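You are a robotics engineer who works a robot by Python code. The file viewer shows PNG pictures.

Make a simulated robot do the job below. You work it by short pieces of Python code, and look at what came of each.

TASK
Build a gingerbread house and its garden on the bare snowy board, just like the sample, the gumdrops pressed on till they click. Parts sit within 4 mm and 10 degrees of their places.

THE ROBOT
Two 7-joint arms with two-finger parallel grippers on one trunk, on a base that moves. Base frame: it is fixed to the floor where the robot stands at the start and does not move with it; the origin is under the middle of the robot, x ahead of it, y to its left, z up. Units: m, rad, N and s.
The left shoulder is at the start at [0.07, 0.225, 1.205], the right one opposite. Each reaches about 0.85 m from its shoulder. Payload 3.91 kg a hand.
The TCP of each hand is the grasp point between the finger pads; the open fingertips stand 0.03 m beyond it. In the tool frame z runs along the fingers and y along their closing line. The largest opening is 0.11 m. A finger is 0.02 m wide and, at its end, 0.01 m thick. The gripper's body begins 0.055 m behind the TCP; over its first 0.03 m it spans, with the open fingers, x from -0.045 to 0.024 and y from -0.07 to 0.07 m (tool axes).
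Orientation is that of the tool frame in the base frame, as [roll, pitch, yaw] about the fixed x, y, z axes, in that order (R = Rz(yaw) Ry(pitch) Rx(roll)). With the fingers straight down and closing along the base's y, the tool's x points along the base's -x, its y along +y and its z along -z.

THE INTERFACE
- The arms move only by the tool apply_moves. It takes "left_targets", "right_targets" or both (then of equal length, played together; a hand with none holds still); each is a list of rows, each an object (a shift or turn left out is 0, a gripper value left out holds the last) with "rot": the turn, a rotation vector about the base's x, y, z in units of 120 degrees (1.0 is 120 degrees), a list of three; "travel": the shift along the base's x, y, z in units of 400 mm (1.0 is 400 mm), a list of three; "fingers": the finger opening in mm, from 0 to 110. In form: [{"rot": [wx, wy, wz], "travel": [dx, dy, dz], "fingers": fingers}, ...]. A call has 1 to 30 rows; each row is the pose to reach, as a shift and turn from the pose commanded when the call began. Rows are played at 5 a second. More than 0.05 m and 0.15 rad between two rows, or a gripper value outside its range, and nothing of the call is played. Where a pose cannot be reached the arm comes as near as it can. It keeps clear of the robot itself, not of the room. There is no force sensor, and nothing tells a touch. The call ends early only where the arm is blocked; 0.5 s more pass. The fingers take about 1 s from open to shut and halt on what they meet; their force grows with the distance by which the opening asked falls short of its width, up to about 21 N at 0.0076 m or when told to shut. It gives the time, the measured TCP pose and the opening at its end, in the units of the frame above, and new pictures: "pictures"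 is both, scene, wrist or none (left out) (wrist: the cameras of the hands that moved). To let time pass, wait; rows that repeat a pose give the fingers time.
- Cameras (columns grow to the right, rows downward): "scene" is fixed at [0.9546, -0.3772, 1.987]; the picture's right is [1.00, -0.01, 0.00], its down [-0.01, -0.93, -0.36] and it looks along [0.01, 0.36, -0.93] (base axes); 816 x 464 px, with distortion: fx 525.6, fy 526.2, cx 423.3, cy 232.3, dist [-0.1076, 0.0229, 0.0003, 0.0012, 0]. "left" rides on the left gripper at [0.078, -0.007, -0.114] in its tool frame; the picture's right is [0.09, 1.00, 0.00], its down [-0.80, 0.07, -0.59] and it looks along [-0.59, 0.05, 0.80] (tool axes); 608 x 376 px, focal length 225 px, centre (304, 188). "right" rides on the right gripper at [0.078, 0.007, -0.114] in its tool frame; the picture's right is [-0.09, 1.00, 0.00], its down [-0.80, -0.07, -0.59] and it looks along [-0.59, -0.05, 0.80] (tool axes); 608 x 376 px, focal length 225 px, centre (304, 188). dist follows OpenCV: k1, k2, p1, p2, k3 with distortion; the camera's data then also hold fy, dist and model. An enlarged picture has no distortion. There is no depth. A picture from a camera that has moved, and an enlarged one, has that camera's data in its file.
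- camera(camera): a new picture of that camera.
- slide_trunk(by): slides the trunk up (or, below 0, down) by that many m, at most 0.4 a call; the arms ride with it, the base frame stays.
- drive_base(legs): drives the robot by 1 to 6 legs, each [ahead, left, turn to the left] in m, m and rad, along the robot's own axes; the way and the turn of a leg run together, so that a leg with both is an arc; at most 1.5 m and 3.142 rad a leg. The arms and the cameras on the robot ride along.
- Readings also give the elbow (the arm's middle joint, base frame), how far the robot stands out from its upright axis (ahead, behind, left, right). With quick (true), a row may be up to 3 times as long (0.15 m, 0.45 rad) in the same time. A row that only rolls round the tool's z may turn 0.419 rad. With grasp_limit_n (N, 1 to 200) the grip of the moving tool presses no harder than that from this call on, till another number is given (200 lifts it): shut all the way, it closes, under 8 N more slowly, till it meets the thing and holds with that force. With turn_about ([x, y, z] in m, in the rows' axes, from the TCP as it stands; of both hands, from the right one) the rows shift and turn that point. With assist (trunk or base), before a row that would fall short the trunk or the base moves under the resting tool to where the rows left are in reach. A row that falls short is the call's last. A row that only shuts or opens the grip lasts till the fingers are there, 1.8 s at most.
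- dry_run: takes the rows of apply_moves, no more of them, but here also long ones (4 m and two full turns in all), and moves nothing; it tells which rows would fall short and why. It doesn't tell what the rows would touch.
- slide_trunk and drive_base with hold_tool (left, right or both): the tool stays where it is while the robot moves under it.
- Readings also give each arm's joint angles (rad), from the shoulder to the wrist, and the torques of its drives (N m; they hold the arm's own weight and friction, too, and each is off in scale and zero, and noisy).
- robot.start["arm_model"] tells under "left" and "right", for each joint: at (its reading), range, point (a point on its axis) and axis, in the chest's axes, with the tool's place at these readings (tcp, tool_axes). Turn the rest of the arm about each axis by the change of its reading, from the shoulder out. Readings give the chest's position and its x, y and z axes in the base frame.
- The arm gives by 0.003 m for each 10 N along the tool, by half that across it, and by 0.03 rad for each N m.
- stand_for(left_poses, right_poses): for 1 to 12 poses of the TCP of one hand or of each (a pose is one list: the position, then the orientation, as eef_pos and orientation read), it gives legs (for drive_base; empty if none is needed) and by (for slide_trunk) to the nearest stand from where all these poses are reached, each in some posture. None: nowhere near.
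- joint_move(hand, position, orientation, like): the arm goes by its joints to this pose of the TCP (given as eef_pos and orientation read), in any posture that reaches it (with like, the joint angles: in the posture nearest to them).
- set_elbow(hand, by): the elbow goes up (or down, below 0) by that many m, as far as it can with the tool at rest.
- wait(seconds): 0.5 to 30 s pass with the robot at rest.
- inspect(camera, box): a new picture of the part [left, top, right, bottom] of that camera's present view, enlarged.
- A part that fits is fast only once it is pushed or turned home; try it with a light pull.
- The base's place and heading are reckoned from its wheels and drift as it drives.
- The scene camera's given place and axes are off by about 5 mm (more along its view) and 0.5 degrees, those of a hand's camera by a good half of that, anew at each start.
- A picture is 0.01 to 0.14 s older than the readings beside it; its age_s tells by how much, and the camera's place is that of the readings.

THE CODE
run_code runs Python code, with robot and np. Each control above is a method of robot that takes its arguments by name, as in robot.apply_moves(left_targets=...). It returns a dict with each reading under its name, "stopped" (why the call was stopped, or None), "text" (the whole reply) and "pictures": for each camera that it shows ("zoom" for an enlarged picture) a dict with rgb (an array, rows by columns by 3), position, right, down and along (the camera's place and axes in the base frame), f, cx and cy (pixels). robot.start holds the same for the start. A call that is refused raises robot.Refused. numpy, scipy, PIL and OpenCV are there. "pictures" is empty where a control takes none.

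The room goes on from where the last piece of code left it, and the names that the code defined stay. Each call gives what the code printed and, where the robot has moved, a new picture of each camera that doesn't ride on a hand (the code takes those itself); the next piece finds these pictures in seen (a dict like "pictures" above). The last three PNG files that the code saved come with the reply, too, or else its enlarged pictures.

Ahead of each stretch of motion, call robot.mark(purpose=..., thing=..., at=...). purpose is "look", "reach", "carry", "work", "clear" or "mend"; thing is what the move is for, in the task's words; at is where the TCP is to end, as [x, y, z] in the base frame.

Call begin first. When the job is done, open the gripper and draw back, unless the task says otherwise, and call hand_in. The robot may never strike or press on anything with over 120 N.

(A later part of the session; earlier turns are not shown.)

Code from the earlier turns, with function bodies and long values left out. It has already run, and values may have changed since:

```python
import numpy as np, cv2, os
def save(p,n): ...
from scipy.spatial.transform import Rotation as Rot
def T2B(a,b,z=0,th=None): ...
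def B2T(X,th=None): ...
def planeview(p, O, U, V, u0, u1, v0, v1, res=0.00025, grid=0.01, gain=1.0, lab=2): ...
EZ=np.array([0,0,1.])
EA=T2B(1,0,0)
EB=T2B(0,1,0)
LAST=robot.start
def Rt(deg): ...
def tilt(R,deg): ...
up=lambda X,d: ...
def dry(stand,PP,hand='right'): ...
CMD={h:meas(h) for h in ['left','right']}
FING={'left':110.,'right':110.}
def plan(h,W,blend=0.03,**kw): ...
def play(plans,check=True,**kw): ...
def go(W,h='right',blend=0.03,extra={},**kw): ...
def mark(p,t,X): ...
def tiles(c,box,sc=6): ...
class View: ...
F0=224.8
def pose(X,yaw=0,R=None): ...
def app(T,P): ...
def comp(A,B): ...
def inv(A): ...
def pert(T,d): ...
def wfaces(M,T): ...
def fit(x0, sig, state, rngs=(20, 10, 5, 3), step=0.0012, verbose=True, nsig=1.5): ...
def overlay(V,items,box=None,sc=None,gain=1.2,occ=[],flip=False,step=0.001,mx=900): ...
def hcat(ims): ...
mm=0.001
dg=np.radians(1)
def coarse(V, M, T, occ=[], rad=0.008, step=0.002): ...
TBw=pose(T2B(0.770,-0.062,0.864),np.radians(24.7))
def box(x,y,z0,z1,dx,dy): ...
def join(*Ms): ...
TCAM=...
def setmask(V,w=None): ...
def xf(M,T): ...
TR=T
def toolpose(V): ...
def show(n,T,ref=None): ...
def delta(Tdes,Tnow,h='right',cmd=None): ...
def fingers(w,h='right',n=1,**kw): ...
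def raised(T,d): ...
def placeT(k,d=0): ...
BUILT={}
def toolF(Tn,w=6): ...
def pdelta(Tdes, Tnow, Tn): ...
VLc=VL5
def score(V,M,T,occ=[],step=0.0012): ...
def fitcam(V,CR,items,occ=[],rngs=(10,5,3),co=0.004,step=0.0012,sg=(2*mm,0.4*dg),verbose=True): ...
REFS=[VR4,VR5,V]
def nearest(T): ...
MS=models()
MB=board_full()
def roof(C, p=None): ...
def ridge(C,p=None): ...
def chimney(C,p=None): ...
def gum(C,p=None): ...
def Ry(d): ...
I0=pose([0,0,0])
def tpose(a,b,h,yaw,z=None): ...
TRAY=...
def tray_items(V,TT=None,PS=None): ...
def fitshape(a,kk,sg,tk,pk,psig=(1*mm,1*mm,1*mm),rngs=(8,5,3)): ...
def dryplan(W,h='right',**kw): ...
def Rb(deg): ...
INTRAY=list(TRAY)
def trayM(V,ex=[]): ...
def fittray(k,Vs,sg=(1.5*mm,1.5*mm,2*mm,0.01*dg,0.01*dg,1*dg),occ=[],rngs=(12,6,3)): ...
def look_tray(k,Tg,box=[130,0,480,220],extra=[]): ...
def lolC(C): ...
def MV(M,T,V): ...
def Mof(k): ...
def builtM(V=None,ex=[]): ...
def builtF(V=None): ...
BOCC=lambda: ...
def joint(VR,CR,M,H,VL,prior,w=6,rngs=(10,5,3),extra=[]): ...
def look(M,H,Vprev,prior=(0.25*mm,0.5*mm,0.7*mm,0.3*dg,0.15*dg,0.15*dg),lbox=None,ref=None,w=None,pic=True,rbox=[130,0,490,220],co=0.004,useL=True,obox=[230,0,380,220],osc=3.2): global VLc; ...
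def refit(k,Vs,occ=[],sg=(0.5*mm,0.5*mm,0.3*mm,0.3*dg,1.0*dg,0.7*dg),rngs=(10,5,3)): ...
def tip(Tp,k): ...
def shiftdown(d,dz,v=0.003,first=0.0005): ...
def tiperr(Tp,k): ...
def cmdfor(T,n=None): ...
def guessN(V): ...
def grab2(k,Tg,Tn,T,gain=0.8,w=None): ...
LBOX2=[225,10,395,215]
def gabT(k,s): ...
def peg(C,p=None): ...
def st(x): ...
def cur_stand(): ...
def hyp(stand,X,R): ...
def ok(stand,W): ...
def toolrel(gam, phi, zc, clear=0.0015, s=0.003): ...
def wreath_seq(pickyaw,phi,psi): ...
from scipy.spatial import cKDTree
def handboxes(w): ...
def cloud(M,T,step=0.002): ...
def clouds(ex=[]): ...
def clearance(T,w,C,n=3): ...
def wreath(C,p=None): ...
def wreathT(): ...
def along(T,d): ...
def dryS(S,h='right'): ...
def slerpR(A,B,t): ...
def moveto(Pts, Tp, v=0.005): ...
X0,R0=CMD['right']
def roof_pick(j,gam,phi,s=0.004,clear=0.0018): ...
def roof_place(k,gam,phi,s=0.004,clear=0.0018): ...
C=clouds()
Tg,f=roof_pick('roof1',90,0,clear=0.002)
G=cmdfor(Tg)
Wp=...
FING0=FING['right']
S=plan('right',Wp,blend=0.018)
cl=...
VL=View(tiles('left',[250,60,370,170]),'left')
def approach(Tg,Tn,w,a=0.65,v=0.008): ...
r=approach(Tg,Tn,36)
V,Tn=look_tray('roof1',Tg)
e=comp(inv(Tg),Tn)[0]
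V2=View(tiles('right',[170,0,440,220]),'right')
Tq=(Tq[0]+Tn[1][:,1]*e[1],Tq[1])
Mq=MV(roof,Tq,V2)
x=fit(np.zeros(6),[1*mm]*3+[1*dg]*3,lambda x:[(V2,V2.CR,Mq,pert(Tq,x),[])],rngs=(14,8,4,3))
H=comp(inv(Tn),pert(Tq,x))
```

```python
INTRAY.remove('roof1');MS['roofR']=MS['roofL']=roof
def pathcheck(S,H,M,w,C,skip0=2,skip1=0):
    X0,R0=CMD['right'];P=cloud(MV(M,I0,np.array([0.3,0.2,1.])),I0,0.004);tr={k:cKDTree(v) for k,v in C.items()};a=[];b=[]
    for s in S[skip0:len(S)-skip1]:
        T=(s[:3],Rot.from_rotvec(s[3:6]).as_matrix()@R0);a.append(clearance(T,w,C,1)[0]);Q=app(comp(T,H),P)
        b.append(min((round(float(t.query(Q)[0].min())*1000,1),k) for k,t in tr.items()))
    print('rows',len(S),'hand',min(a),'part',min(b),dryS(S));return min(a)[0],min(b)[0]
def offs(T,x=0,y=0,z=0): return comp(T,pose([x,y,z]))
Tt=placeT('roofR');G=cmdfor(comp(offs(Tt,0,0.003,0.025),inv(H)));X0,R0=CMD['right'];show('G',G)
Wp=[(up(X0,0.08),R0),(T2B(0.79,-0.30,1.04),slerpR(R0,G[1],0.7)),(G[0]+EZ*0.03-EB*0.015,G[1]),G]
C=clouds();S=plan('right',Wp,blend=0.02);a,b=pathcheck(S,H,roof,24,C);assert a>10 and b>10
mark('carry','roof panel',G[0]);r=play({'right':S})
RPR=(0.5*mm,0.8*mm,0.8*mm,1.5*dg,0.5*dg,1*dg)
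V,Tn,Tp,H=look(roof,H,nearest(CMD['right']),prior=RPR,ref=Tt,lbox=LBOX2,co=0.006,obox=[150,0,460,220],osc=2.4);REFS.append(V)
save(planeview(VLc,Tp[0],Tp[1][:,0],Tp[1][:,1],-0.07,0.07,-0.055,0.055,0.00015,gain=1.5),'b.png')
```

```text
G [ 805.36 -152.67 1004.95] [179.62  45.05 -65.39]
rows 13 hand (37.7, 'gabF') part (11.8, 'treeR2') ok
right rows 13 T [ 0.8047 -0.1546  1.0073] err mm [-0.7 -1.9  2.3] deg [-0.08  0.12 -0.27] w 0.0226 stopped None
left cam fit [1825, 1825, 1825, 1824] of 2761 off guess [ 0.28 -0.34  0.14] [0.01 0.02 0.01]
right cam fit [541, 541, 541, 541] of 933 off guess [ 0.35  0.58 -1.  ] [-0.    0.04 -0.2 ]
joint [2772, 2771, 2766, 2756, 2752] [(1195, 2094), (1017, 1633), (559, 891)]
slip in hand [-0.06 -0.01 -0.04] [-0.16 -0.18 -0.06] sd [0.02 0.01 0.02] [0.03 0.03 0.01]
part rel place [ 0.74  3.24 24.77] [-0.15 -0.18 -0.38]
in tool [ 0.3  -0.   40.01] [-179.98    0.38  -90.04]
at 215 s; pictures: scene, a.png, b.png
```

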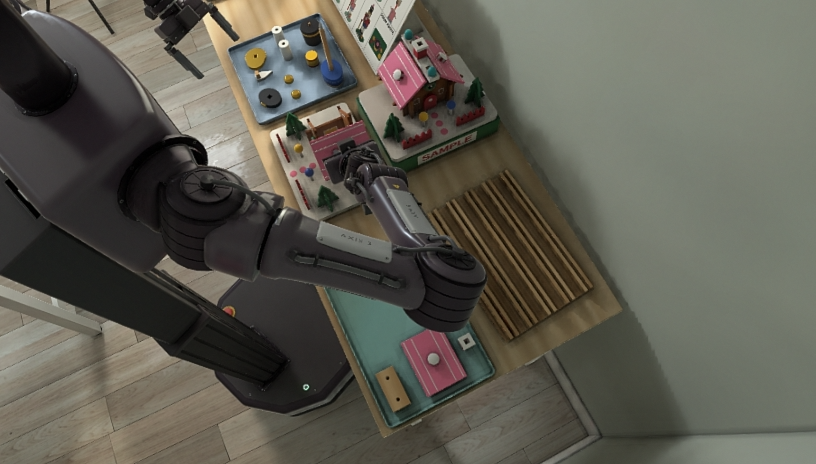

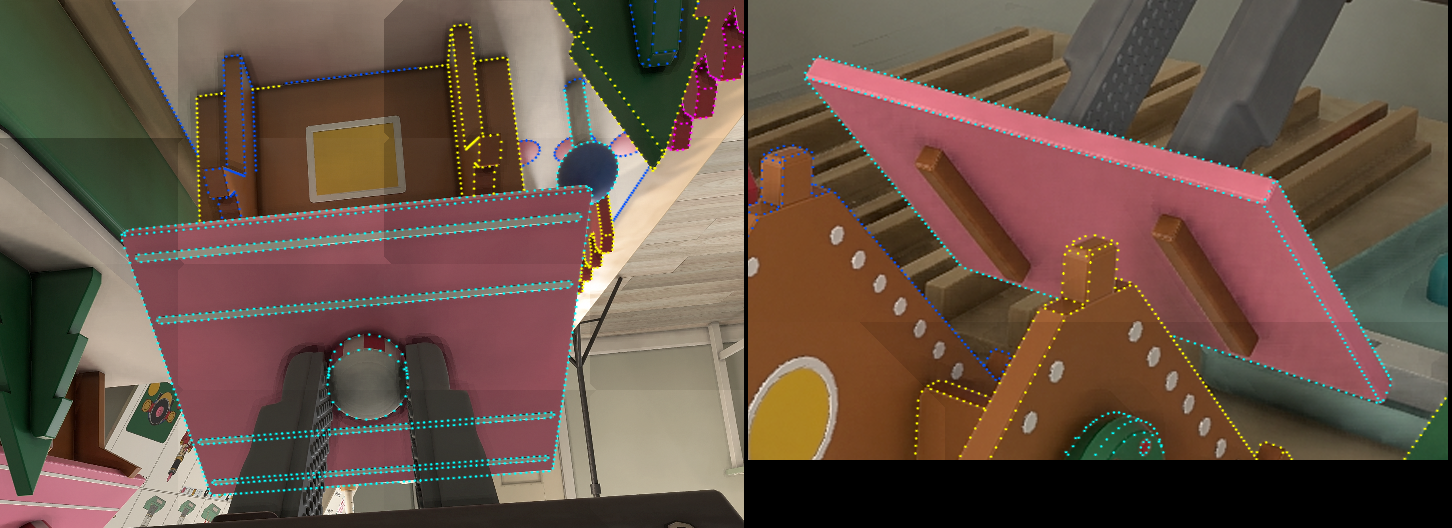

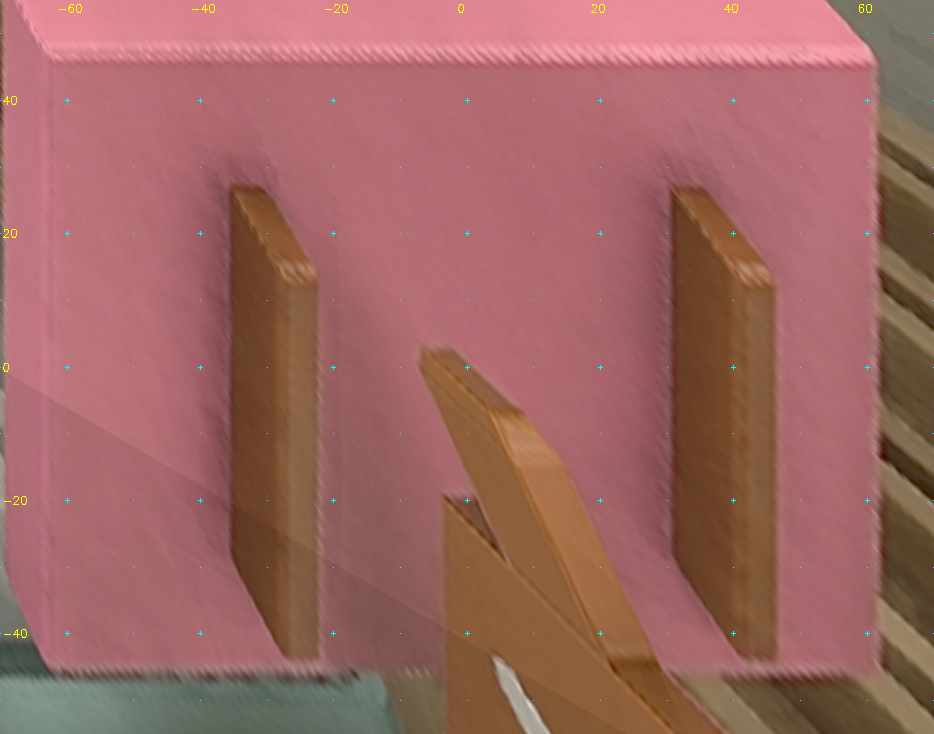

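```python
_roof0=roof
def roof(C,p=None): return join(_roof0(C,p),box(33,0,-6,0,5,55),box(-33,0,-6,0,5,55))
MS['roofR']=MS['roofL']=roof
for k in ['gabF','gabB']: refit(k,[V,VLc],toolF(Tn,24)+wfaces(MV(roof,Tp,V),Tp),rngs=(6,4,3))
BUILT['peg']=BUILT['gabF']
def roofT(k):
    s=1 if k=='roofL' else -1;P=lambda g,y,z:app(BUILT[g],np.array([0,s*y,z]))
    a0,a1,b0,b1=P('gabF',0.080,0.0602),P('gabF',0.015,0.1252),P('gabB',0.080,0.0602),P('gabB',0.015,0.1252)
    u=(a1+b1-a0-b0);u/=np.linalg.norm(u);x=(b0+b1-a0-a1);x-=u*(x@u);x/=np.linalg.norm(x);y=-s*u
    return ((a0+b0)/2+u*0.0462,np.array([x,y,np.cross(x,y)]).T)
Tt=roofT('roofR');show('seat',Tt,placeT('roofR'))
def movepart(Ts,Tp,Tn,gain=0.8,v=0.004,ref=None):
    # run the held part through poses Ts; the present error across the first leg is taken out by 'gain'
    e=comp(inv(ref),Tp) if ref is not None else I0
    rem=(e[0]*(1-gain)*[1,1,0],Rot.from_rotvec(Rot.from_matrix(e[1]).as_rotvec()*0.3).as_matrix())
    return go([pdelta(comp(T,rem),Tp,Tn) for T in Ts],v=v,v0=v,v1=v*0.6,blend=0.001)
r=movepart([offs(Tt,0,0.0025,0.008)],Tp,Tn,v=0.007,ref=offs(Tt,0,0.0025,0))
V,Tn,Tp,H=look(roof,H,V,prior=(0.2*mm,0.2*mm,0.2*mm,0.3*dg,0.2*dg,0.2*dg),ref=Tt,lbox=LBOX2,obox=[150,0,460,220],osc=2.4);REFS.append(V)
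```

```text
right 245/265 med 0.32 | left 637/673 med 0.33
gabF rel place [ 0.69 -0.59 -0.28] [-0.06 -0.06  0.07]
right 221/263 med 0.41 | left 732/744 med 0.39
gabB rel place [-0.07  0.41 -0.2 ] [-0.08  0.09  0.01]
seat [ 0.33 -0.49 -0.14] [-0.07  0.48  0.02]
right rows 3 T [ 0.8036 -0.1423  0.9944] err mm [-1.8 -0.9  2.1] deg [ 0.04  0.03 -0.3 ] w 0.0226 stopped None
left cam fit [1906, 1905, 1905, 1905] of 2760 off guess [-0.07 -0.02  0.12] [ 0.01  0.01 -0.01]
right cam fit [604, 604, 604, 603] of 951 off guess [-0.64 -0.91  0.59] [-0.1  -0.05 -0.01]
joint [2940, 2932, 2929, 2921, 2913] [(1291, 2044), (1045, 1632), (603, 1071)]
slip in hand [ 0.01  0.03 -0.07] [0.04 0.07 0.03] sd [0.02 0.01 0.02] [0.03 0.03 0.01]
part rel place [-0.55  2.29  8.77] [-0.11 -0.17 -0.06]
in tool [ 0.27 -0.01 40.07] [-179.95    0.31  -90.06]
at 216 s; pictures: scene, a.png
```

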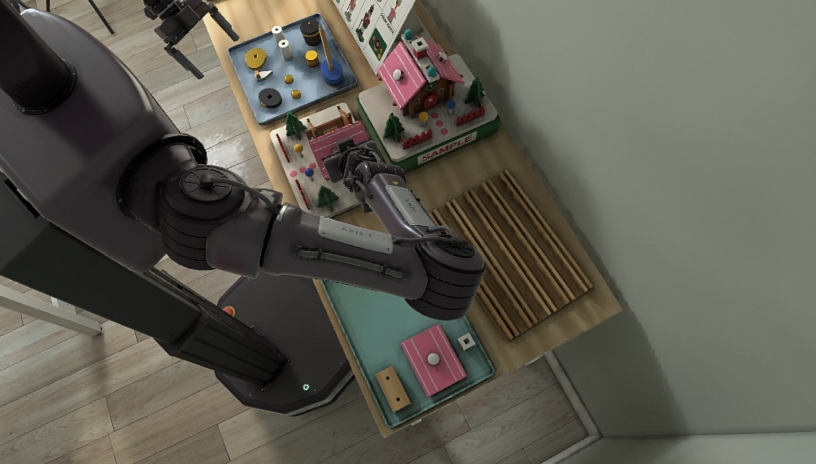

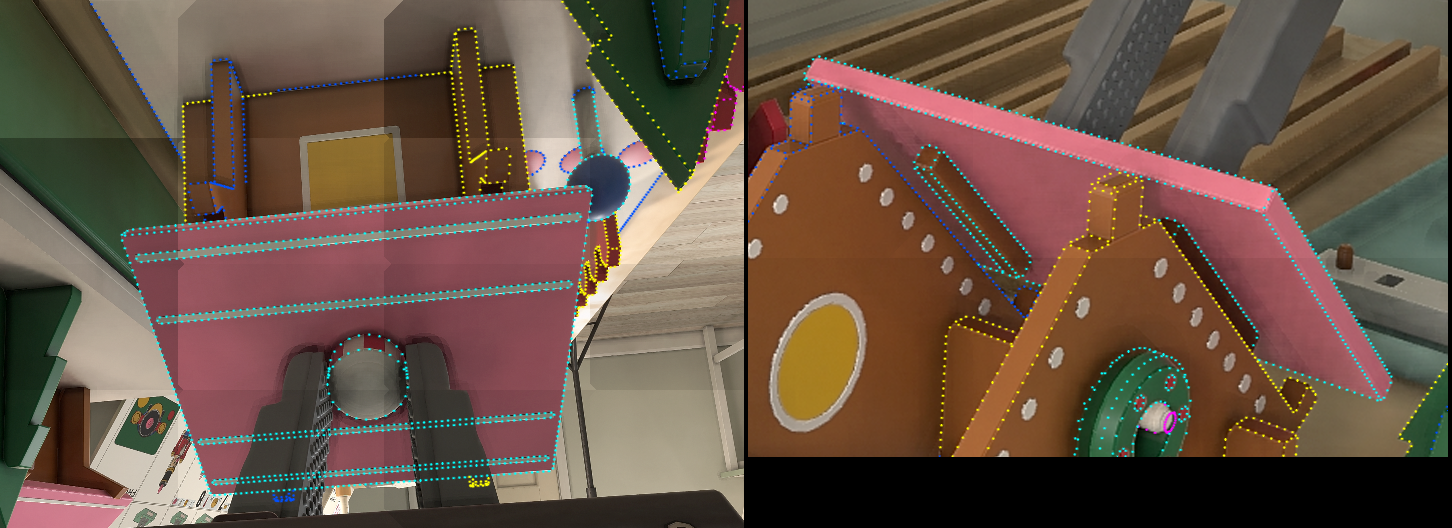

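```python
r=movepart([offs(Tt,0,0.0022,0.0072),offs(Tt,0,0.0016,0.001),offs(Tt,0,0.0003,0.0001)],Tp,Tn,v=0.0025,gain=0.7,ref=offs(Tt,0,0.0022,0))
V,Tn,Tp,H=look(roof,H,V,prior=(0.3*mm,0.3*mm,0.5*mm,1*dg,0.2*dg,0.3*dg),ref=Tt,lbox=LBOX2,obox=[150,0,460,220],osc=2.4);show('rel sample place',Tp,placeT('roofR'))
```

```text
right rows 4 T [ 0.8051 -0.1383  0.9867] err mm [-0.6 -1.6  2. ] deg [ 0.02 -0.15 -0.47] w 0.0226 stopped None
left cam fit [1823, 1823, 1823, 1823] of 2711 off guess [-0.32  0.13 -0.11] [-0.02 -0.03  0.03]
right cam fit [581, 581, 581, 581] of 921 off guess [-0.38  0.31 -0.21] [ 0.06 -0.2  -0.07]
joint [2814, 2809, 2807, 2800, 2791] [(1260, 2034), (1087, 1598), (467, 831)]
slip in hand [0.02 0.01 0.07] [0.1  0.04 0.02] sd [0.02 0.01 0.02] [0.03 0.03 0.01]
part rel place [-0.15  0.6  -0.13] [ 0.11 -0.2   0.1 ]
in tool [ 0.27 -0.03 40.  ] [-179.85    0.27  -90.08]
rel sample place [ 0.18  0.1  -0.26] [0.04 0.27 0.11]
at 218 s; pictures: scene, a.png
```

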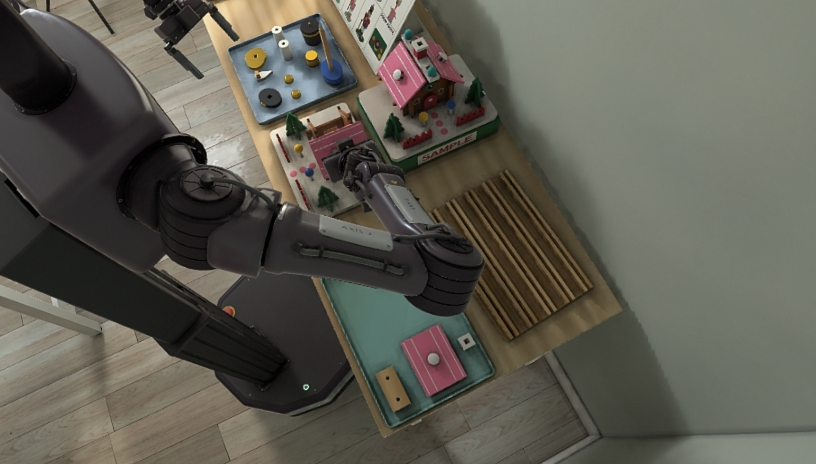

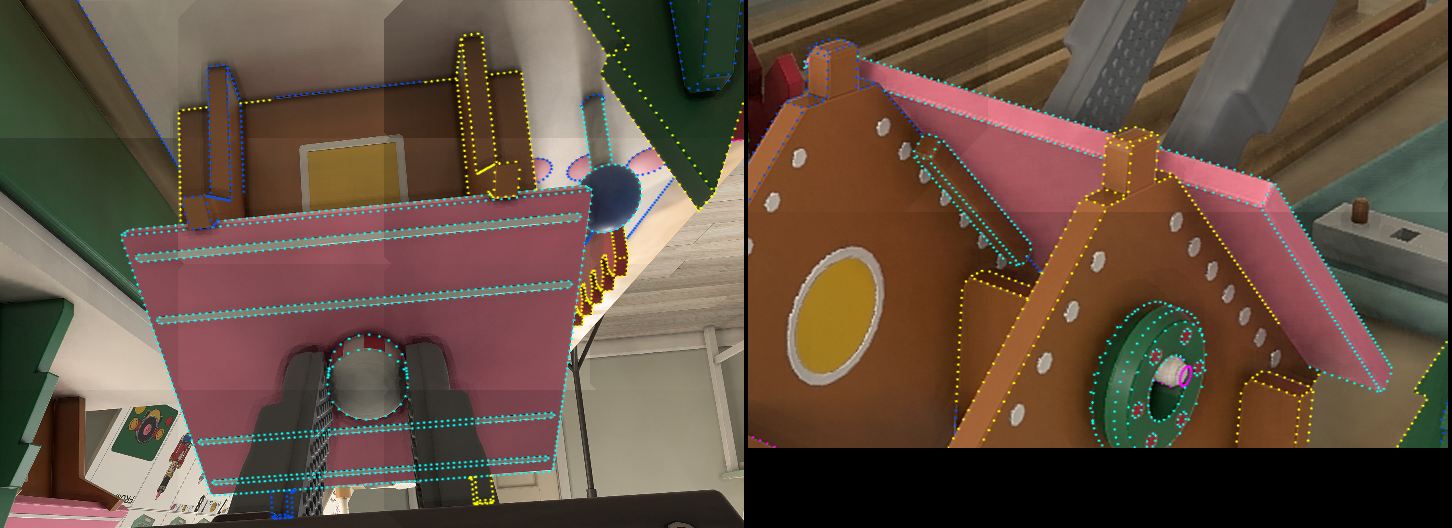

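```python
BUILT['roofR']=Tp;X0,R0=CMD['right'];C=clouds();PHI=-36
A,f=roof_pick('roof2',90,PHI,s=0.002,clear=0.0015);B=roof_place('roofL',90,PHI,s=0.002,clear=0.0015);n=placeT('roofL')[1][:,2]
Tg=A;G=cmdfor(Tg)
Wp=[(X0-R0[:,2]*0.05,R0,38),(T2B(0.81,-0.38,1.02),tilt(Rt(130),-38),40),(up(G[0],0.055),G[1],40),(up(G[0],0.02),G[1],40)]
print(dry(None,[w[:2] for w in Wp]+[A,(up(A[0],0.12),A[1]),(T2B(0.80,-0.30,1.11),slerpR(A[1],B[1],0.8)),(up(B[0],0.1),B[1]),(B[0]+n*0.03,B[1]),B,(B[0]+n*0.04,B[1])]))
FING0=FING['right'];FING['right']=38.;S=plan('right',Wp,blend=0.02);FING['right']=FING0
cl=[clearance((s[:3],Rot.from_rotvec(s[3:6]).as_matrix()@R0),40,{k:v for k,v in C.items() if k not in('roof2','roofR')},1)[0] for s in S];print(len(S),min(cl),dryS(S))
assert min(cl)[0]>10 and dryS(S)=='ok'
mark('clear','roof panel',Wp[0][0]);fingers(38)
mark('reach','second roof panel',G[0]);r=play({'right':S});print(r['right_joint angles'])
V,Tn=look_tray('roof2',raised(Tg,0.02))
```

```text
every row is in reach
17 (29.5, 'gabB') ok
right rows 1 T [ 0.8043 -0.1413  0.9862] err mm [-1.5 -4.6  1.5] deg [-0.1  -0.11  0.09] w 0.0377 stopped None
right rows 17 T [ 0.8058 -0.6077  0.9177] err mm [-0.3 -3.4  0.7] deg [0.14 0.02 0.06] w 0.0407 stopped None
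[1.199, 1.223, -2.21, 1.278, -1.157, 0.417, -1.18]
right cam fit [846, 846, 830, 723] of 1253 off guess [ 0.75 -1.14  1.02] [ 0.12 -0.09  0.17]
tool rel grasp [ 0.18  1.46 -1.08] [ 0.    0.1  -0.21]
at 223 s; pictures: scene, a.png
```

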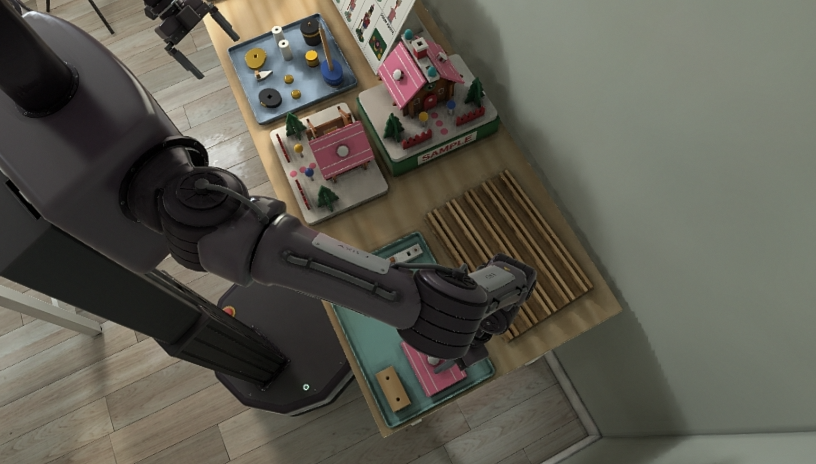

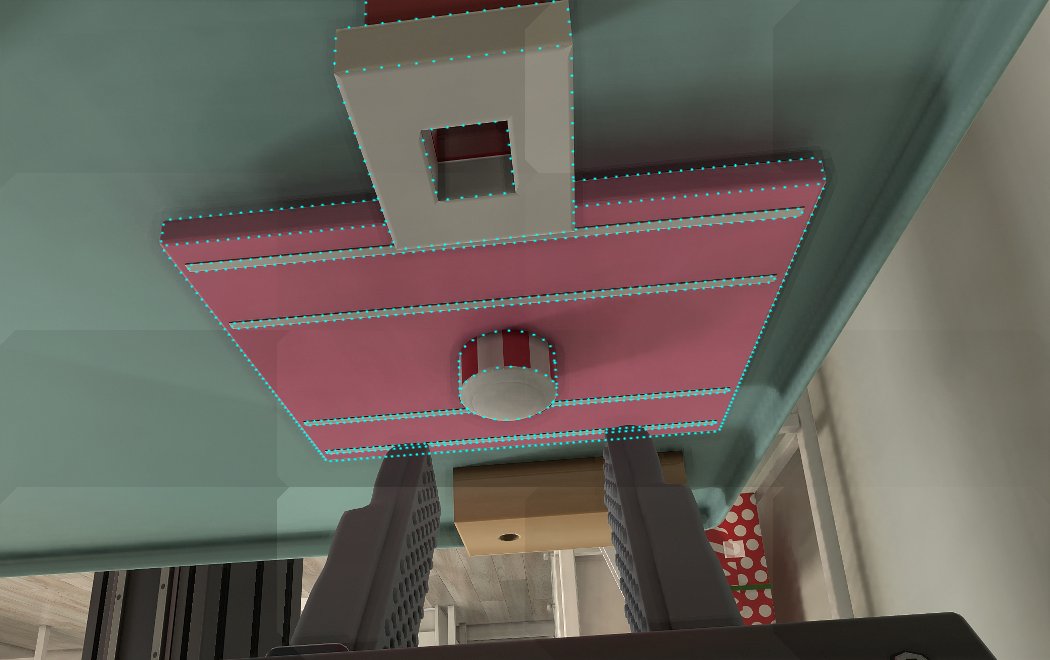

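```python
r=approach(Tg,Tn,36,a=0.75)
V,Tn=look_tray('roof2',Tg)
print('table-frame error',B2T(Tn[0]-Tg[0])*1000)
```

```text
right rows 3 T [ 0.804  -0.6064  0.8968] err mm [-1.2 -3.5  0.5] deg [ 0.16  0.15 -0.16] w 0.0359 stopped None
right cam fit [679, 677, 677, 667] of 1059 off guess [-0.19 -0.93 -0.06] [ 0.05  0.07 -0.26]
tool rel grasp [-0.28  0.2   0.12] [ 0.19 -0.08  0.2 ]
table-frame error [-0.2867 -0.206   0.0681]
at 224 s; pictures: scene, a.png
```

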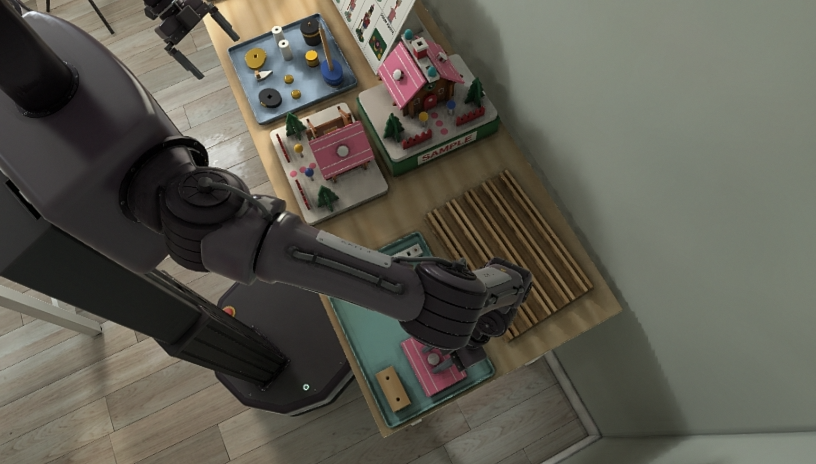

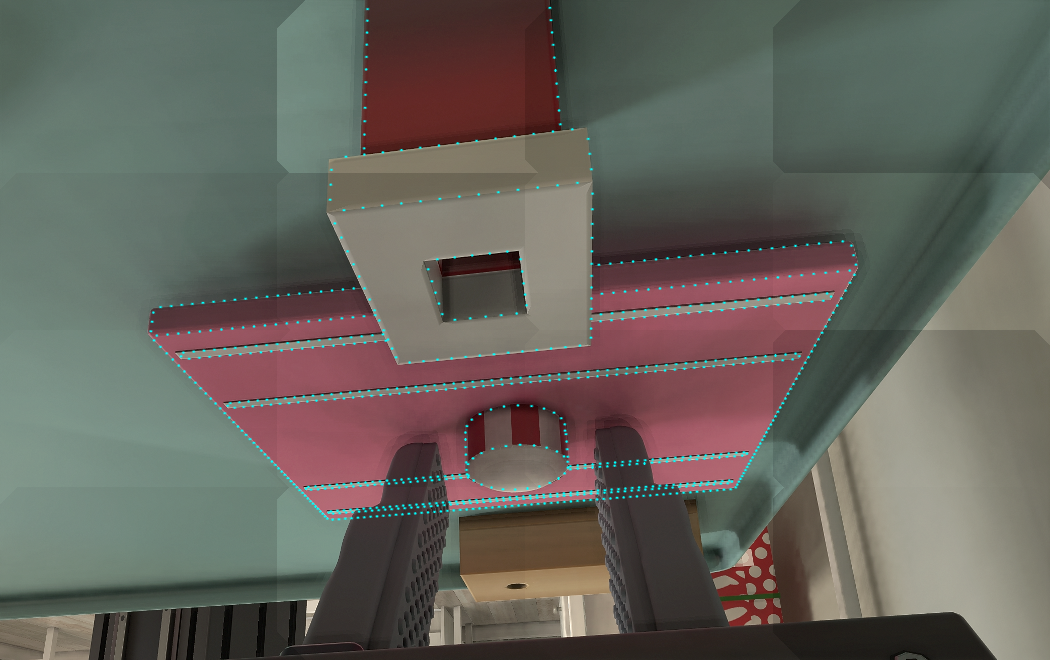

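```python
fingers(0);INTRAY.remove('roof2')
e=comp(inv(Tg),Tn)[0]
V2=View(tiles('right',[170,0,440,220]),'right');setmask(V2);V2.CR=V.CR;V2.C,V2.R=V.CR
Tq=comp(TRAY['roof2'][1],pose([0,0,0],np.radians(f)));Tq=(Tq[0]+Tn[1][:,1]*e[1],Tq[1]);Mq=MV(_roof0,Tq,V2)
x=fit(np.zeros(6),[1*mm]*3+[1*dg]*3,lambda x:[(V2,V2.CR,Mq,pert(Tq,x),wfaces(MV(chimney,TRAY['chimney'][1],V2),TRAY['chimney'][1]))],rngs=(14,8,4,3));H=comp(inv(Tn),pert(Tq,x));show('H',H,I0);print(x[:3]*1000,np.degrees(x[3:]))
Tt=roofT('roofL');G=cmdfor(comp(offs(Tt,0,-0.003,0.016),inv(H)));X0,R0=CMD['right'];show('G',G);n=Tt[1][:,2]
Wp=[(up(X0,0.075),R0),(T2B(0.805,-0.26,1.11),slerpR(R0,G[1],0.9)),(np.r_[(G[0]+n*0.012)[:2],1.11],G[1]),(G[0]+n*0.012,G[1]),G]
C=clouds();S=plan('right',Wp,blend=0.018);a,b=pathcheck(S,H,roof,24,C,3,3);assert a>10 and b>10
mark('carry','second roof panel',G[0]);r=play({'right':S})
V,Tn,Tp,H=look(roof,H,nearest(CMD['right']),prior=RPR,ref=Tt,lbox=LBOX2,co=0.006,obox=[150,0,460,220],osc=2.4);REFS.append(V)
```

```text
right rows 1 T [ 0.8042 -0.606   0.8972] err mm [-1.  -3.1  0.9] deg [ 0.16  0.15 -0.16] w 0.023 stopped None
right 797/871 med 0.33
H [13.31  0.02 37.68] [143.91  -0.28 -90.22]
[ 0.065   0.1876 -0.3755] [-0.0065  0.0565  0.0687]
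G [ 804.87   13.26 1004.78] [-179.4    -8.63  -65.06]
rows 25 hand (71.7, 'gabB') part (41.9, 'gabB') ok
right rows 25 T [0.8041 0.0116 1.0053] err mm [-0.8 -1.6  0.5] deg [ 0.09  0.16 -0.11] w 0.0224 stopped None
left cam fit [1552, 1552, 1552, 1552] of 2507 off guess [0.15 0.47 0.16] [-0.    0.06  0.  ]
right cam fit [561, 561, 557, 556] of 1266 off guess [-0.06 -0.08 -0.97] [0.09 0.09 0.07]
joint [3589, 3586, 3570, 3563, 3516] [(1211, 2774), (1085, 1742), (1293, 1805)]
slip in hand [-0.75 -1.    0.56] [-0.2  -0.01 -0.  ] sd [0.02 0.02 0.02] [0.01 0.01 0.02]
part rel place [-1.02 -3.46 16.11] [-0.21  0.01  0.04]
in tool [13.79  0.76 36.64] [143.71  -0.27 -90.22]
at 231 s; pictures: scene, a.png
```

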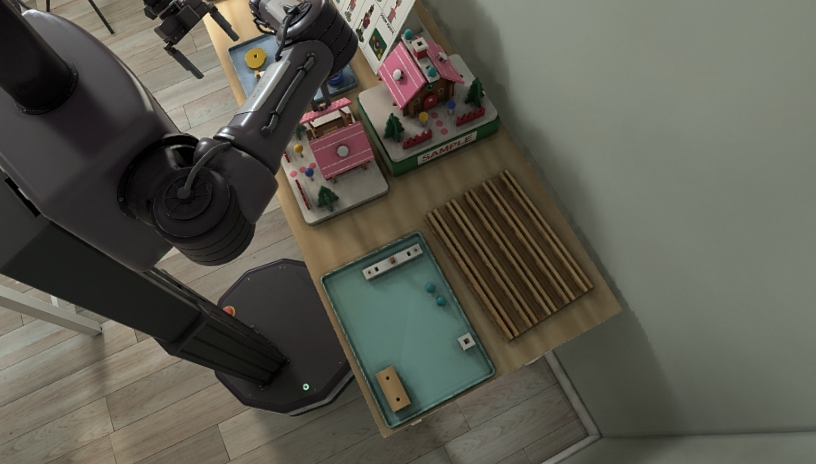

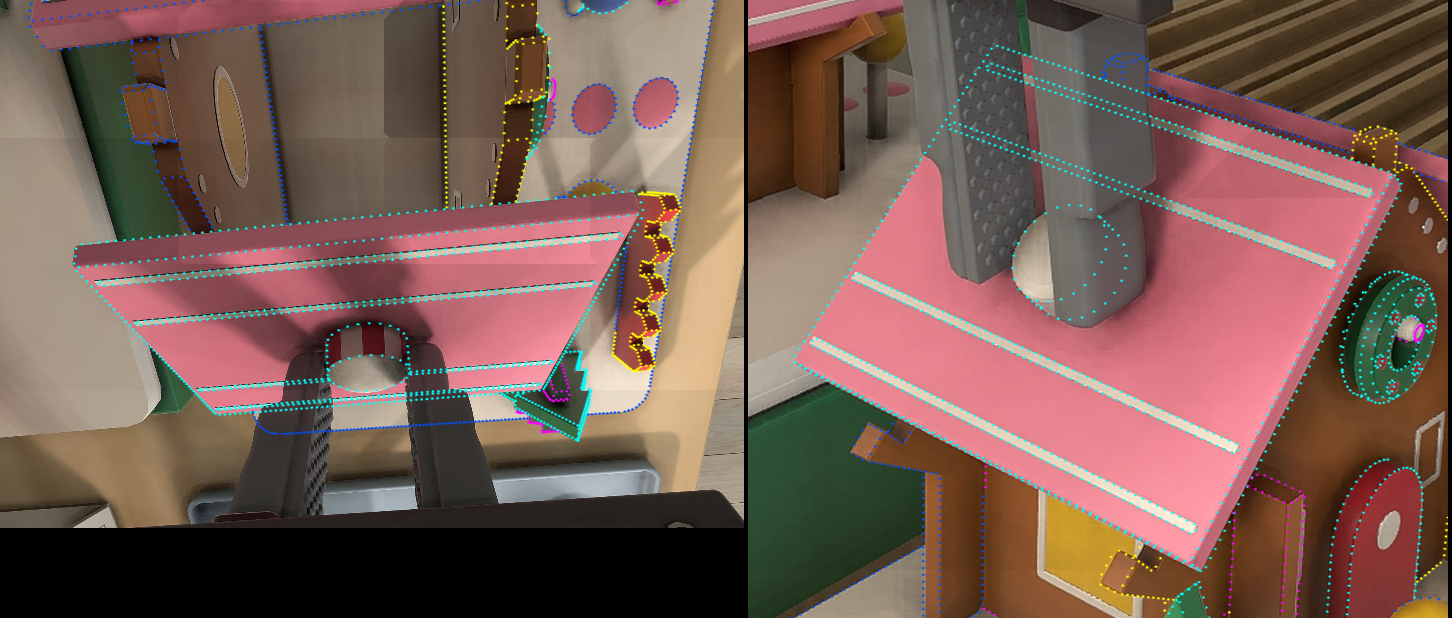

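```python
for k in ['gabF','gabB','roofR']: refit(k,[V,VLc],toolF(Tn,24)+wfaces(MV(roof,Tp,V),Tp),rngs=(6,4,3))
BUILT['peg']=BUILT['gabF'];Tt=roofT('roofL');show('seat',Tt,placeT('roofL'))
r=movepart([offs(Tt,0,-0.0025,0.008)],Tp,Tn,v=0.005,ref=offs(Tt,0,-0.0025,0))
V,Tn,Tp,H=look(roof,H,V,prior=(0.3*mm,0.3*mm,0.3*mm,0.5*dg,0.2*dg,0.2*dg),ref=Tt,lbox=LBOX2,obox=[150,0,460,220],osc=2.4);REFS.append(V)
e=comp(inv(Tt),Tp)[0]
if abs(e[0])<0.0012 and e[1]<-0.0008:
    r=movepart([offs(Tt,0,-0.0022,0.0072),offs(Tt,0,-0.0016,0.001),offs(Tt,0,-0.0003,0.0001)],Tp,Tn,v=0.0025,gain=0.7,ref=offs(Tt,0,-0.0022,0))
    V,Tn,Tp,H=look(roof,H,V,prior=(0.3*mm,0.3*mm,0.5*mm,1*dg,0.2*dg,0.3*dg),ref=Tt,lbox=LBOX2,obox=[150,0,460,220],osc=2.4);show('rel sample place',Tp,placeT('roofL'))
```

```text
right 226/263 med 0.24 | left 233/258 med 0.38
gabF rel place [ 0.24 -0.65  0.03] [-0.17  0.19  0.35]
right 230/270 med 0.18 | left 253/257 med 0.37
gabB rel place [-0.05  0.08  0.08] [-0.22  0.03  0.13]
right 114/163 med 0.09 | left 446/459 med 0.65
roofR rel place [ 0.42 -0.39  0.09] [-0.07  0.33  0.61]
seat [-0.05  0.6  -0.06] [-0.2  -0.42  0.25]
right rows 2 T [0.8043 0.0051 1.0007] err mm [-1.4 -2.9  2. ] deg [-0.08 -0.1  -0.1 ] w 0.0224 stopped None
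left cam fit [1635, 1634, 1634, 1634] of 2489 off guess [ 0.45 -0.18 -0.08] [ 0.01 -0.01 -0.02]
right cam fit [735, 724, 624, 614] of 1372 off guess [ 0.46 -0.73  0.42] [-0.05 -0.18 -0.04]
joint [3985, 3872, 3859, 3846, 3732] [(1607, 3002), (1079, 1742), (1299, 1800)]
slip in hand [ 0.01  0.04 -0.02] [ 0.01 -0.    0.  ] sd [0.02 0.02 0.01] [0.01 0.01 0.02]
part rel place [ 0.83 -3.54  7.65] [-0.06 -0.14 -0.21]
in tool [13.77  0.75 36.68] [143.73  -0.27 -90.23]
right rows 4 T [0.8042 0.0029 0.9927] err mm [-1.1 -1.8  1.3] deg [ 0.05  0.07 -0.07] w 0.0224 stopped None
left cam fit [1603, 1602, 1602, 1602] of 2466 off guess [-0.4   0.08  0.1 ] [-0.   -0.02  0.01]
right cam fit [697, 697, 686, 685] of 1393 off guess [ 0.05 -0.14 -0.12] [ 0.1   0.25 -0.03]
joint [3929, 3924, 3893, 3847, 3780] [(1526, 3024), (1070, 1744), (1332, 1781)]
slip in hand [ 0.07  0.07 -0.04] [-0.03  0.01  0.02] sd [0.02 0.02 0.01] [0.01 0.01 0.02]
part rel place [-0.25 -0.47  0.06] [0.06 0.19 0.14]
in tool [13.74  0.68 36.76] [143.7   -0.28 -90.24]
rel sample place [-0.3   0.13  0.  ] [-0.14 -0.23  0.38]
at 233 s; pictures: scene, a.png
```

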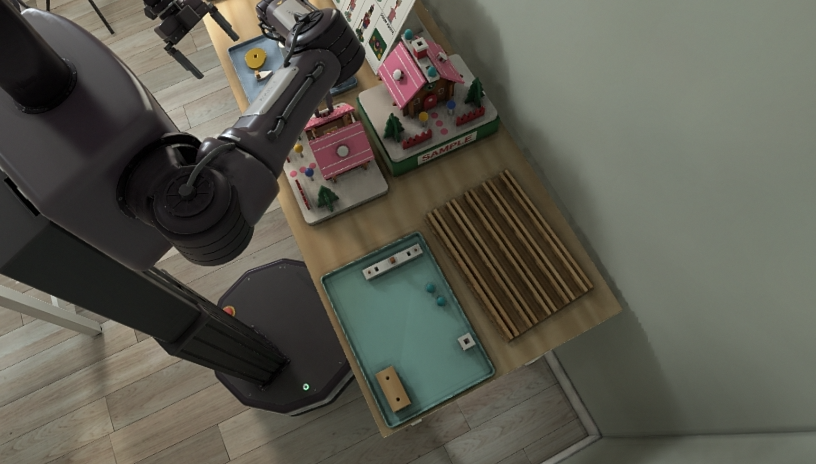

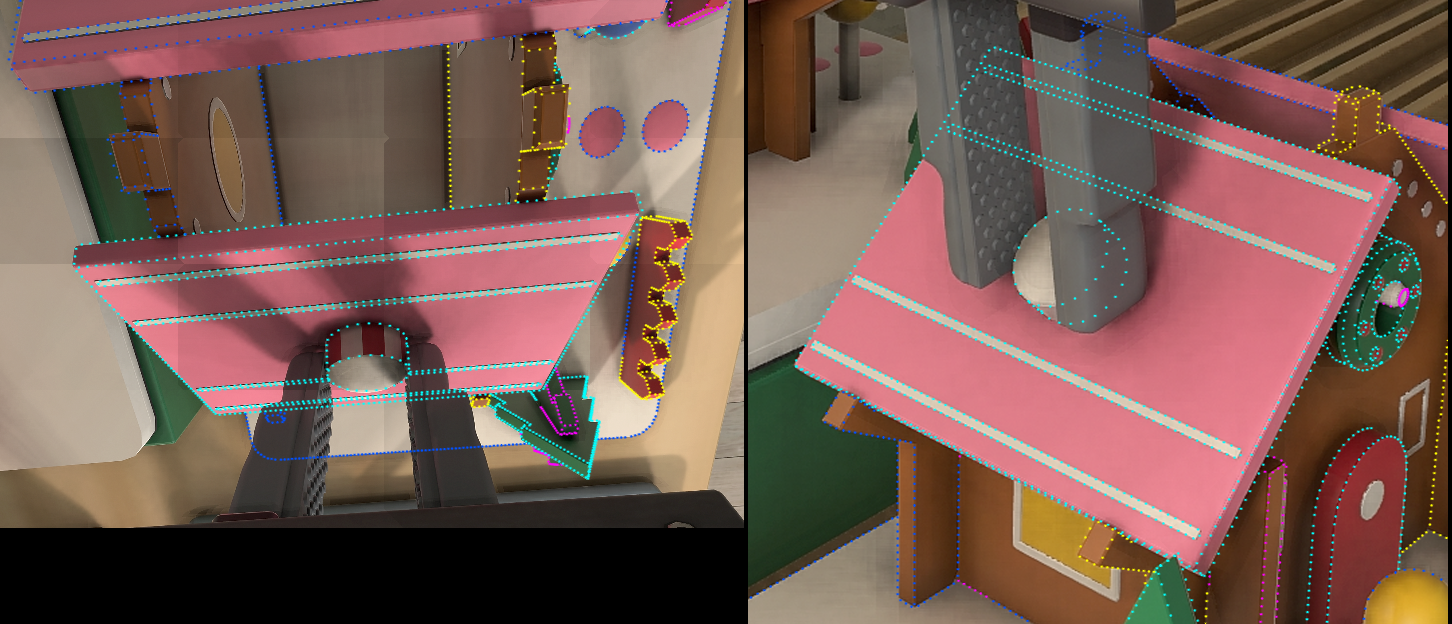

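```python
BUILT['roofL']=Tp;X0,R0=CMD['right'];C=clouds();n=Tt[1][:,2]
Tg=(TRAY['gumF'][1][0]*[1,1,0]+[0,0,0.852+0.0035+0.03],Rt(92));G=cmdfor(Tg)
Wp=[(X0+n*0.022+EZ*0.01,R0,38),(np.r_[(X0+n*0.01)[:2],1.075],R0,36),(T2B(0.83,-0.2,1.075),G[1],32),(up(G[0],0.06),G[1],31),(G[0],G[1],31)]
FING0=FING['right'];FING['right']=38.;S=plan('right',Wp,blend=0.016,v1=0.005);FING['right']=FING0
cl=[clearance((s[:3],Rot.from_rotvec(s[3:6]).as_matrix()@R0),s[6],{k:v for k,v in C.items() if k not in('gumF',)},1)[0] for s in S];print(len(S),cl,dryS(S))
assert min(cl[1:])[0]>5 and dryS(S)=='ok'
mark('clear','second roof panel',Wp[0][0]);fingers(38)
mark('reach','gumdrop',G[0]);r=play({'right':S})
V,Tn=look_tray('gumF',Tg,box=[130,0,480,220],extra=[(MS['rack'],TR)])
```

```text
18 [(13.6, 'roofL'), (40.1, 'roofL'), (59.7, 'roofL'), (43.2, 'gabB'), (42.4, 'gabB'), (62.6, 'roofR'), (83.5, 'roofR'), (107.6, 'roofR'), (120.4, 'sample'), (133.9, 'sample'), (107.7, 'ridge'), (85.2, 'ridge'), (69.7, 'ridge'), (63.6, 'trayrim'), (42.3, 'trayrim'), (18.8, 'trayrim'), (8.8, 'trayrim'), (7.3, 'trayrim')] ok
right rows 1 T [0.8041 0.0028 0.9929] err mm [-1.2 -1.9  1.5] deg [-0.06  0.18 -0.09] w 0.0375 stopped None
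right rows 18 T [ 0.8578 -0.4627  0.887 ] err mm [ 0.1 -2.1  2. ] deg [-0.01  0.03 -0.37] w 0.0314 stopped None
right cam fit [143, 138, 138, 136] of 380 off guess [-0.43 -0.44 -1.81] [ 0.32 -0.4  -0.08]
tool rel grasp [-0.18 -0.51  1.33] [ 0.41 -0.3   0.08]
at 238 s; pictures: scene, a.png
```

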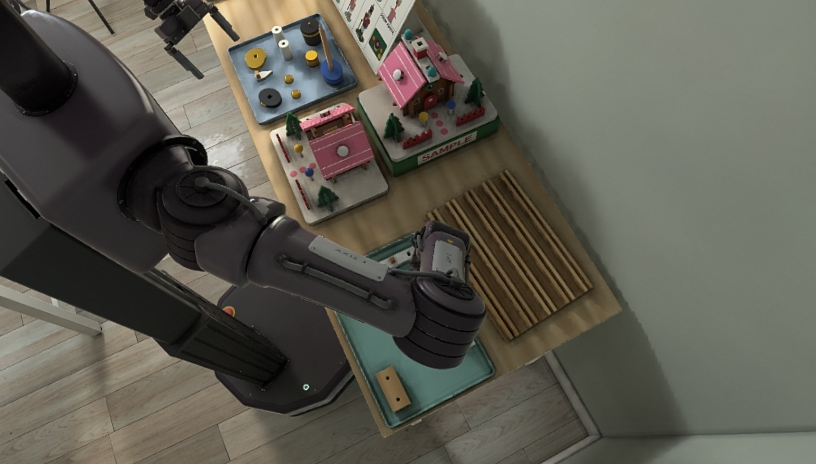

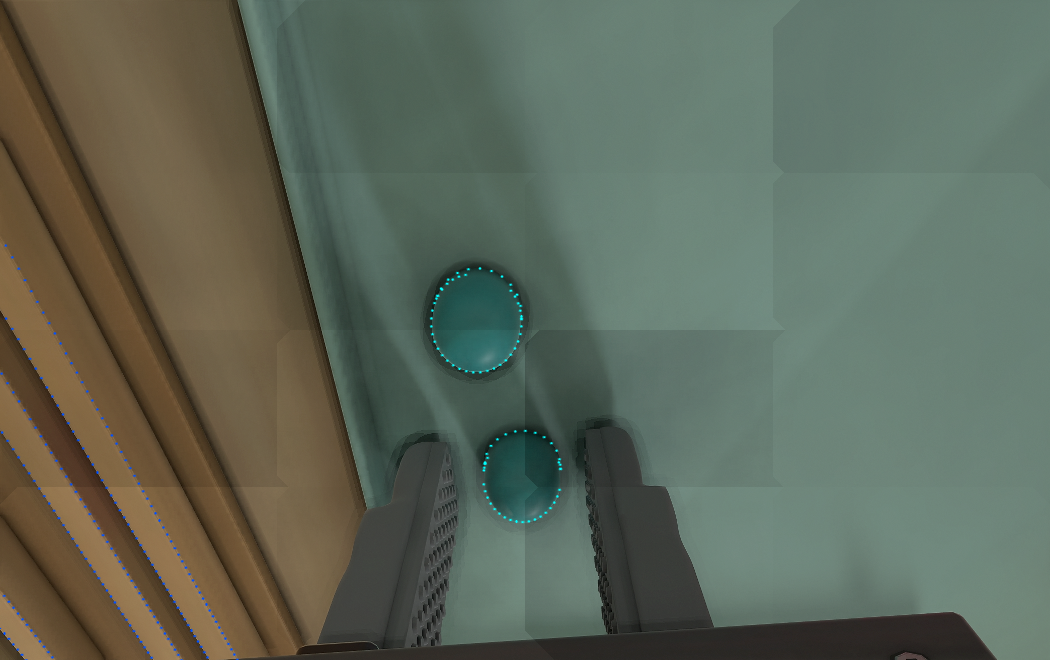

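```python
fingers(0);INTRAY.remove('gumF')
Tq=pose(TRAY['gumF'][1][0]*[1,1,0]+[0,0,0.852],R=TRAY['ridge'][1][1]);H=comp(inv(Tn),Tq);H=(H[0]*[1,0,1]+[0,0.0001,0.0004],H[1]);show('H',H,I0)
def pinT(s): return offs(TRAY['ridge'][1],s*0.058,0,0.012)
G=cmdfor(comp(offs(pinT(-1),z=0.0135),inv(H)));X0,R0=CMD['right']
mark('carry','gumdrop',G[0])
r=go([(up(X0,0.042),R0),(up(G[0],0.018),G[1]),G],blend=0.012,v=0.03)
V=View(tiles('right',[100,0,480,220]),'right');setmask(V);V.C,V.R=guessN(V)
VL=View(tiles('left',[215,10,395,215]),'left');setmask(VL);fitcam(VL,VLc.CR,[(MB,TBw)]+builtM(VLc),co=0.002,rngs=(6,3),step=0.002);VLc=VL
Tn=toolpose(V);Tp=comp(Tn,H);Tr=TRAY['ridge'][1]
save(hcat([overlay(V,[(MV(gum,Tp,V),Tp),(MV(ridge,Tr,V),Tr)],box=[100,60,400,220],sc=3,step=0.002),overlay(VL,[(MV(gum,Tp,VL),Tp),(MV(ridge,Tr,VL),Tr)],box=[220,135,275,185],sc=9,flip=True,step=0.002)]),'a.png')
```

```text
right rows 1 T [ 0.8581 -0.4611  0.8852] err mm [ 0.4 -0.5  0.2] deg [-0.01  0.1  -0.37] w 0.0178 stopped None
H [ 0.36  0.1  32.57] [179.69  -0.41 -89.68]
right rows 8 T [ 0.7481 -0.3721  0.9116] err mm [-1.2 -1.5  1.6] deg [-0.06  0.11 -0.28] w 0.0178 stopped None
left cam fit [2327, 2327, 2327, 2326] of 3402 off guess [ 0.36 -0.75  0.43] [ 0.05  0.02 -0.  ]
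at 241 s; pictures: scene, a.png
```

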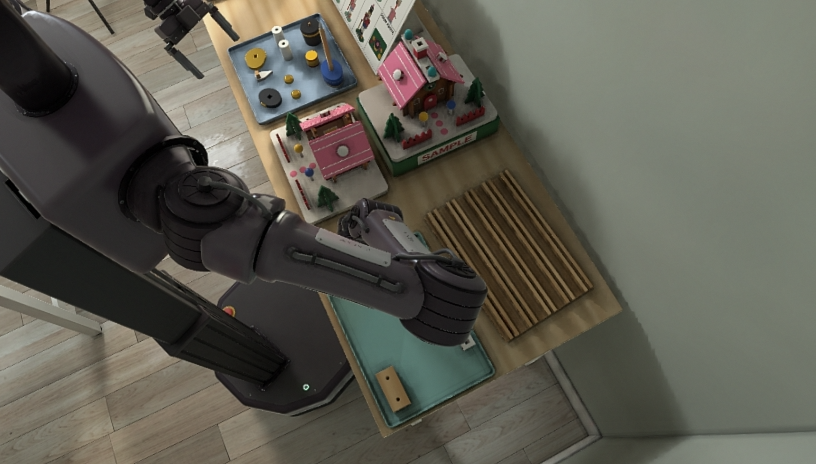

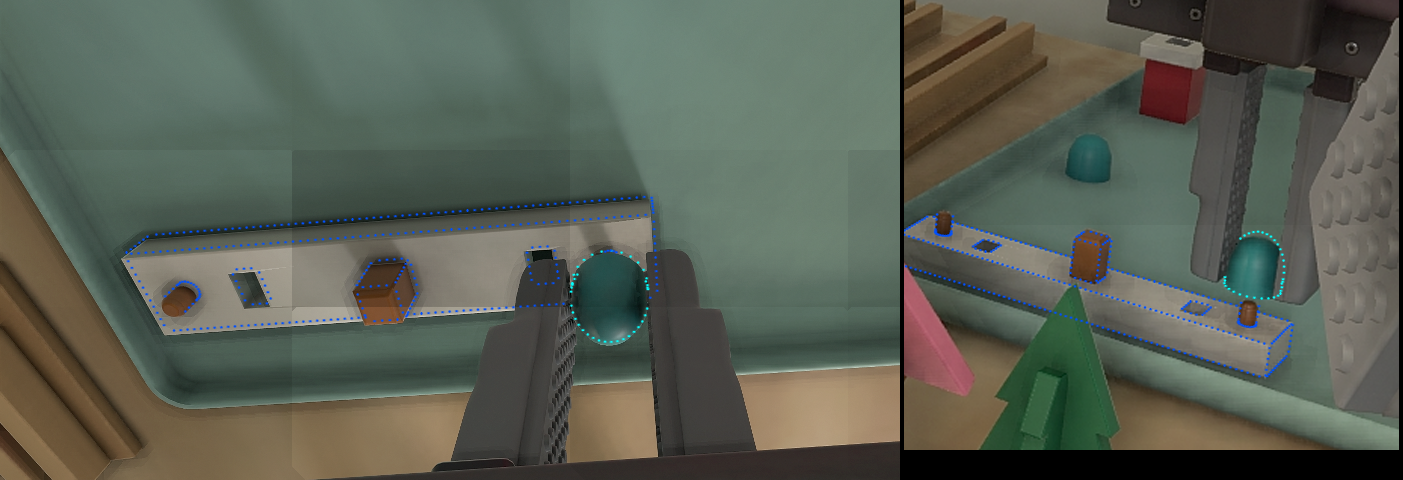

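```python
GUMON={}
def ridgeG(C):
    return join(ridge(C),*[xf(gum(app(inv(T),C)),T) for T in GUMON.values()])
def look_gum(H,s,V=None,VL=None,hp=(0.5*mm,0.15*mm,0.8*mm,1*dg,1*dg,0.001*dg),rp_=(0.7*mm,0.7*mm,0.2*mm,0.05*dg,0.05*dg,0.4*dg),rbox=[100,0,480,220],useL=True,Tr0=None):
    global VLc
    w=LAST['right_width']*1000+0.7
    if V is None:
        V=View(tiles('right',rbox),'right');setmask(V,w)
        VL=View(tiles('left',[215,10,395,215]),'left');setmask(VL);fitcam(VL,VLc.CR,[(MB,TBw)]+builtM(VLc),co=0,rngs=(6,3),step=0.002,verbose=False);VLc=VL
    Tr=Tr0 or TRAY['ridge'][1];CR=guessN(V);Ti=inv(TCAM['right']);Tn=comp(CR,Ti);Tp=comp(Tn,H)
    Mr=MV(ridgeG,Tr,CR[0]);Mg=MV(gum,Tp,CR[0]);Mrl=MV(ridgeG,Tr,VL);Mgl=MV(gum,Tp,VL)
    V.C,V.R=CR;d=coarse(V,Mr,Tr,wfaces(Mg,Tp),rad=0.005);res=[];FL=builtF(VL)
    for C0 in [CR,(CR[0]-d,CR[1])]+[(CR[0]-d+e,CR[1]) for e in (EZ*0.001,-EZ*0.001)]:
        def st(x):
            C=pert(C0,x[:6]);Tn=comp(C,Ti);Tp=comp(Tn,pert(H,x[6:12]));T=pert(Tr,x[12:])
            s_=[(V,C,Mr,T,wfaces(Mg,Tp)),(V,C,Mg,Tp,[])]
            if useL: s_+=[(VL,VL.CR,Mrl,T,FL+wfaces(Mgl,Tp)+toolF(Tn,w)),(VL,VL.CR,Mgl,Tp,FL+toolF(Tn,w+1.5))]
            return s_
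        x=fit(np.zeros(18),[1.5*mm]*3+[0.2*dg]*3+list(hp)+list(rp_),st,rngs=(10,5,3),step=0.0006,verbose=False);s_=st(x)
        sc=[score(v,m,t,o,0.0006) for v,c,m,t,o in s_];res.append((sum(a for a,b in sc),sc,x,s_,fit.sd))
    res.sort(key=lambda o:-o[0]);o=res[0];print([int(r[0]) for r in res],[(int(a),b) for a,b in o[1]])
    V.CR=o[3][0][1];V.C,V.R=V.CR;Tr2=o[3][0][3];Tp=o[3][1][3];Tn=toolpose(V);H=comp(inv(Tn),Tp)
    show('ridge moved',Tr2,TRAY['ridge'][1]);show('H',H,I0);print('sd H',np.round(o[4][6:9]*1000,2));Tpin=offs(Tr2,s*0.058,0,0.012);show('gumdrop rel pin',Tp,Tpin)
    print('tool - cmd',np.round(B2T(Tn[0]-V.cmd[0])*1000,2),'torques',LAST['right_joint torques'])
    bx=V.nrm(np.array([Tp[0]]))[0]*F0+[304,188];bl=VL.nrm(np.array([Tp[0]]))[0]*F0+[304,188]
    save(hcat([overlay(V,[(Mg,Tp),(Mr,Tr2)],box=[bx[0]-110,40,bx[0]+110,220],sc=3.3,step=0.002),overlay(VL,[(Mgl,Tp),(Mrl,Tr2)],box=[bl[0]-25,bl[1]-18,bl[0]+25,bl[1]+25],sc=12,flip=True,step=0.002)]),'a.png')
    return V,Tn,Tp,H,Tr2,Tpin
V,Tn,Tp,H,Tr,Tpin=look_gum(H,-1,V,VL);REFS.append(V)
```

```text
[1563, 1563, 1563, 1563] [(694, 929), (19, 29), (833, 1117), (16, 30)]
ridge moved [ 0.24 -0.06 -0.1 ] [ 0.01 -0.01  0.1 ]
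H [ 0.14  0.03 31.94] [178.37  -0.57 -89.68]
sd H [0.1  0.1  0.18]
gumdrop rel pin [-0.43 -0.25 13.35] [-1.44  0.35 -0.1 ]
tool - cmd [ 0.65 -0.64 -0.65] torques [6.15, 3.34, 4.16, 4.51, 0.03, -0.27, 0.04]
at 241 s; pictures: a.png
```

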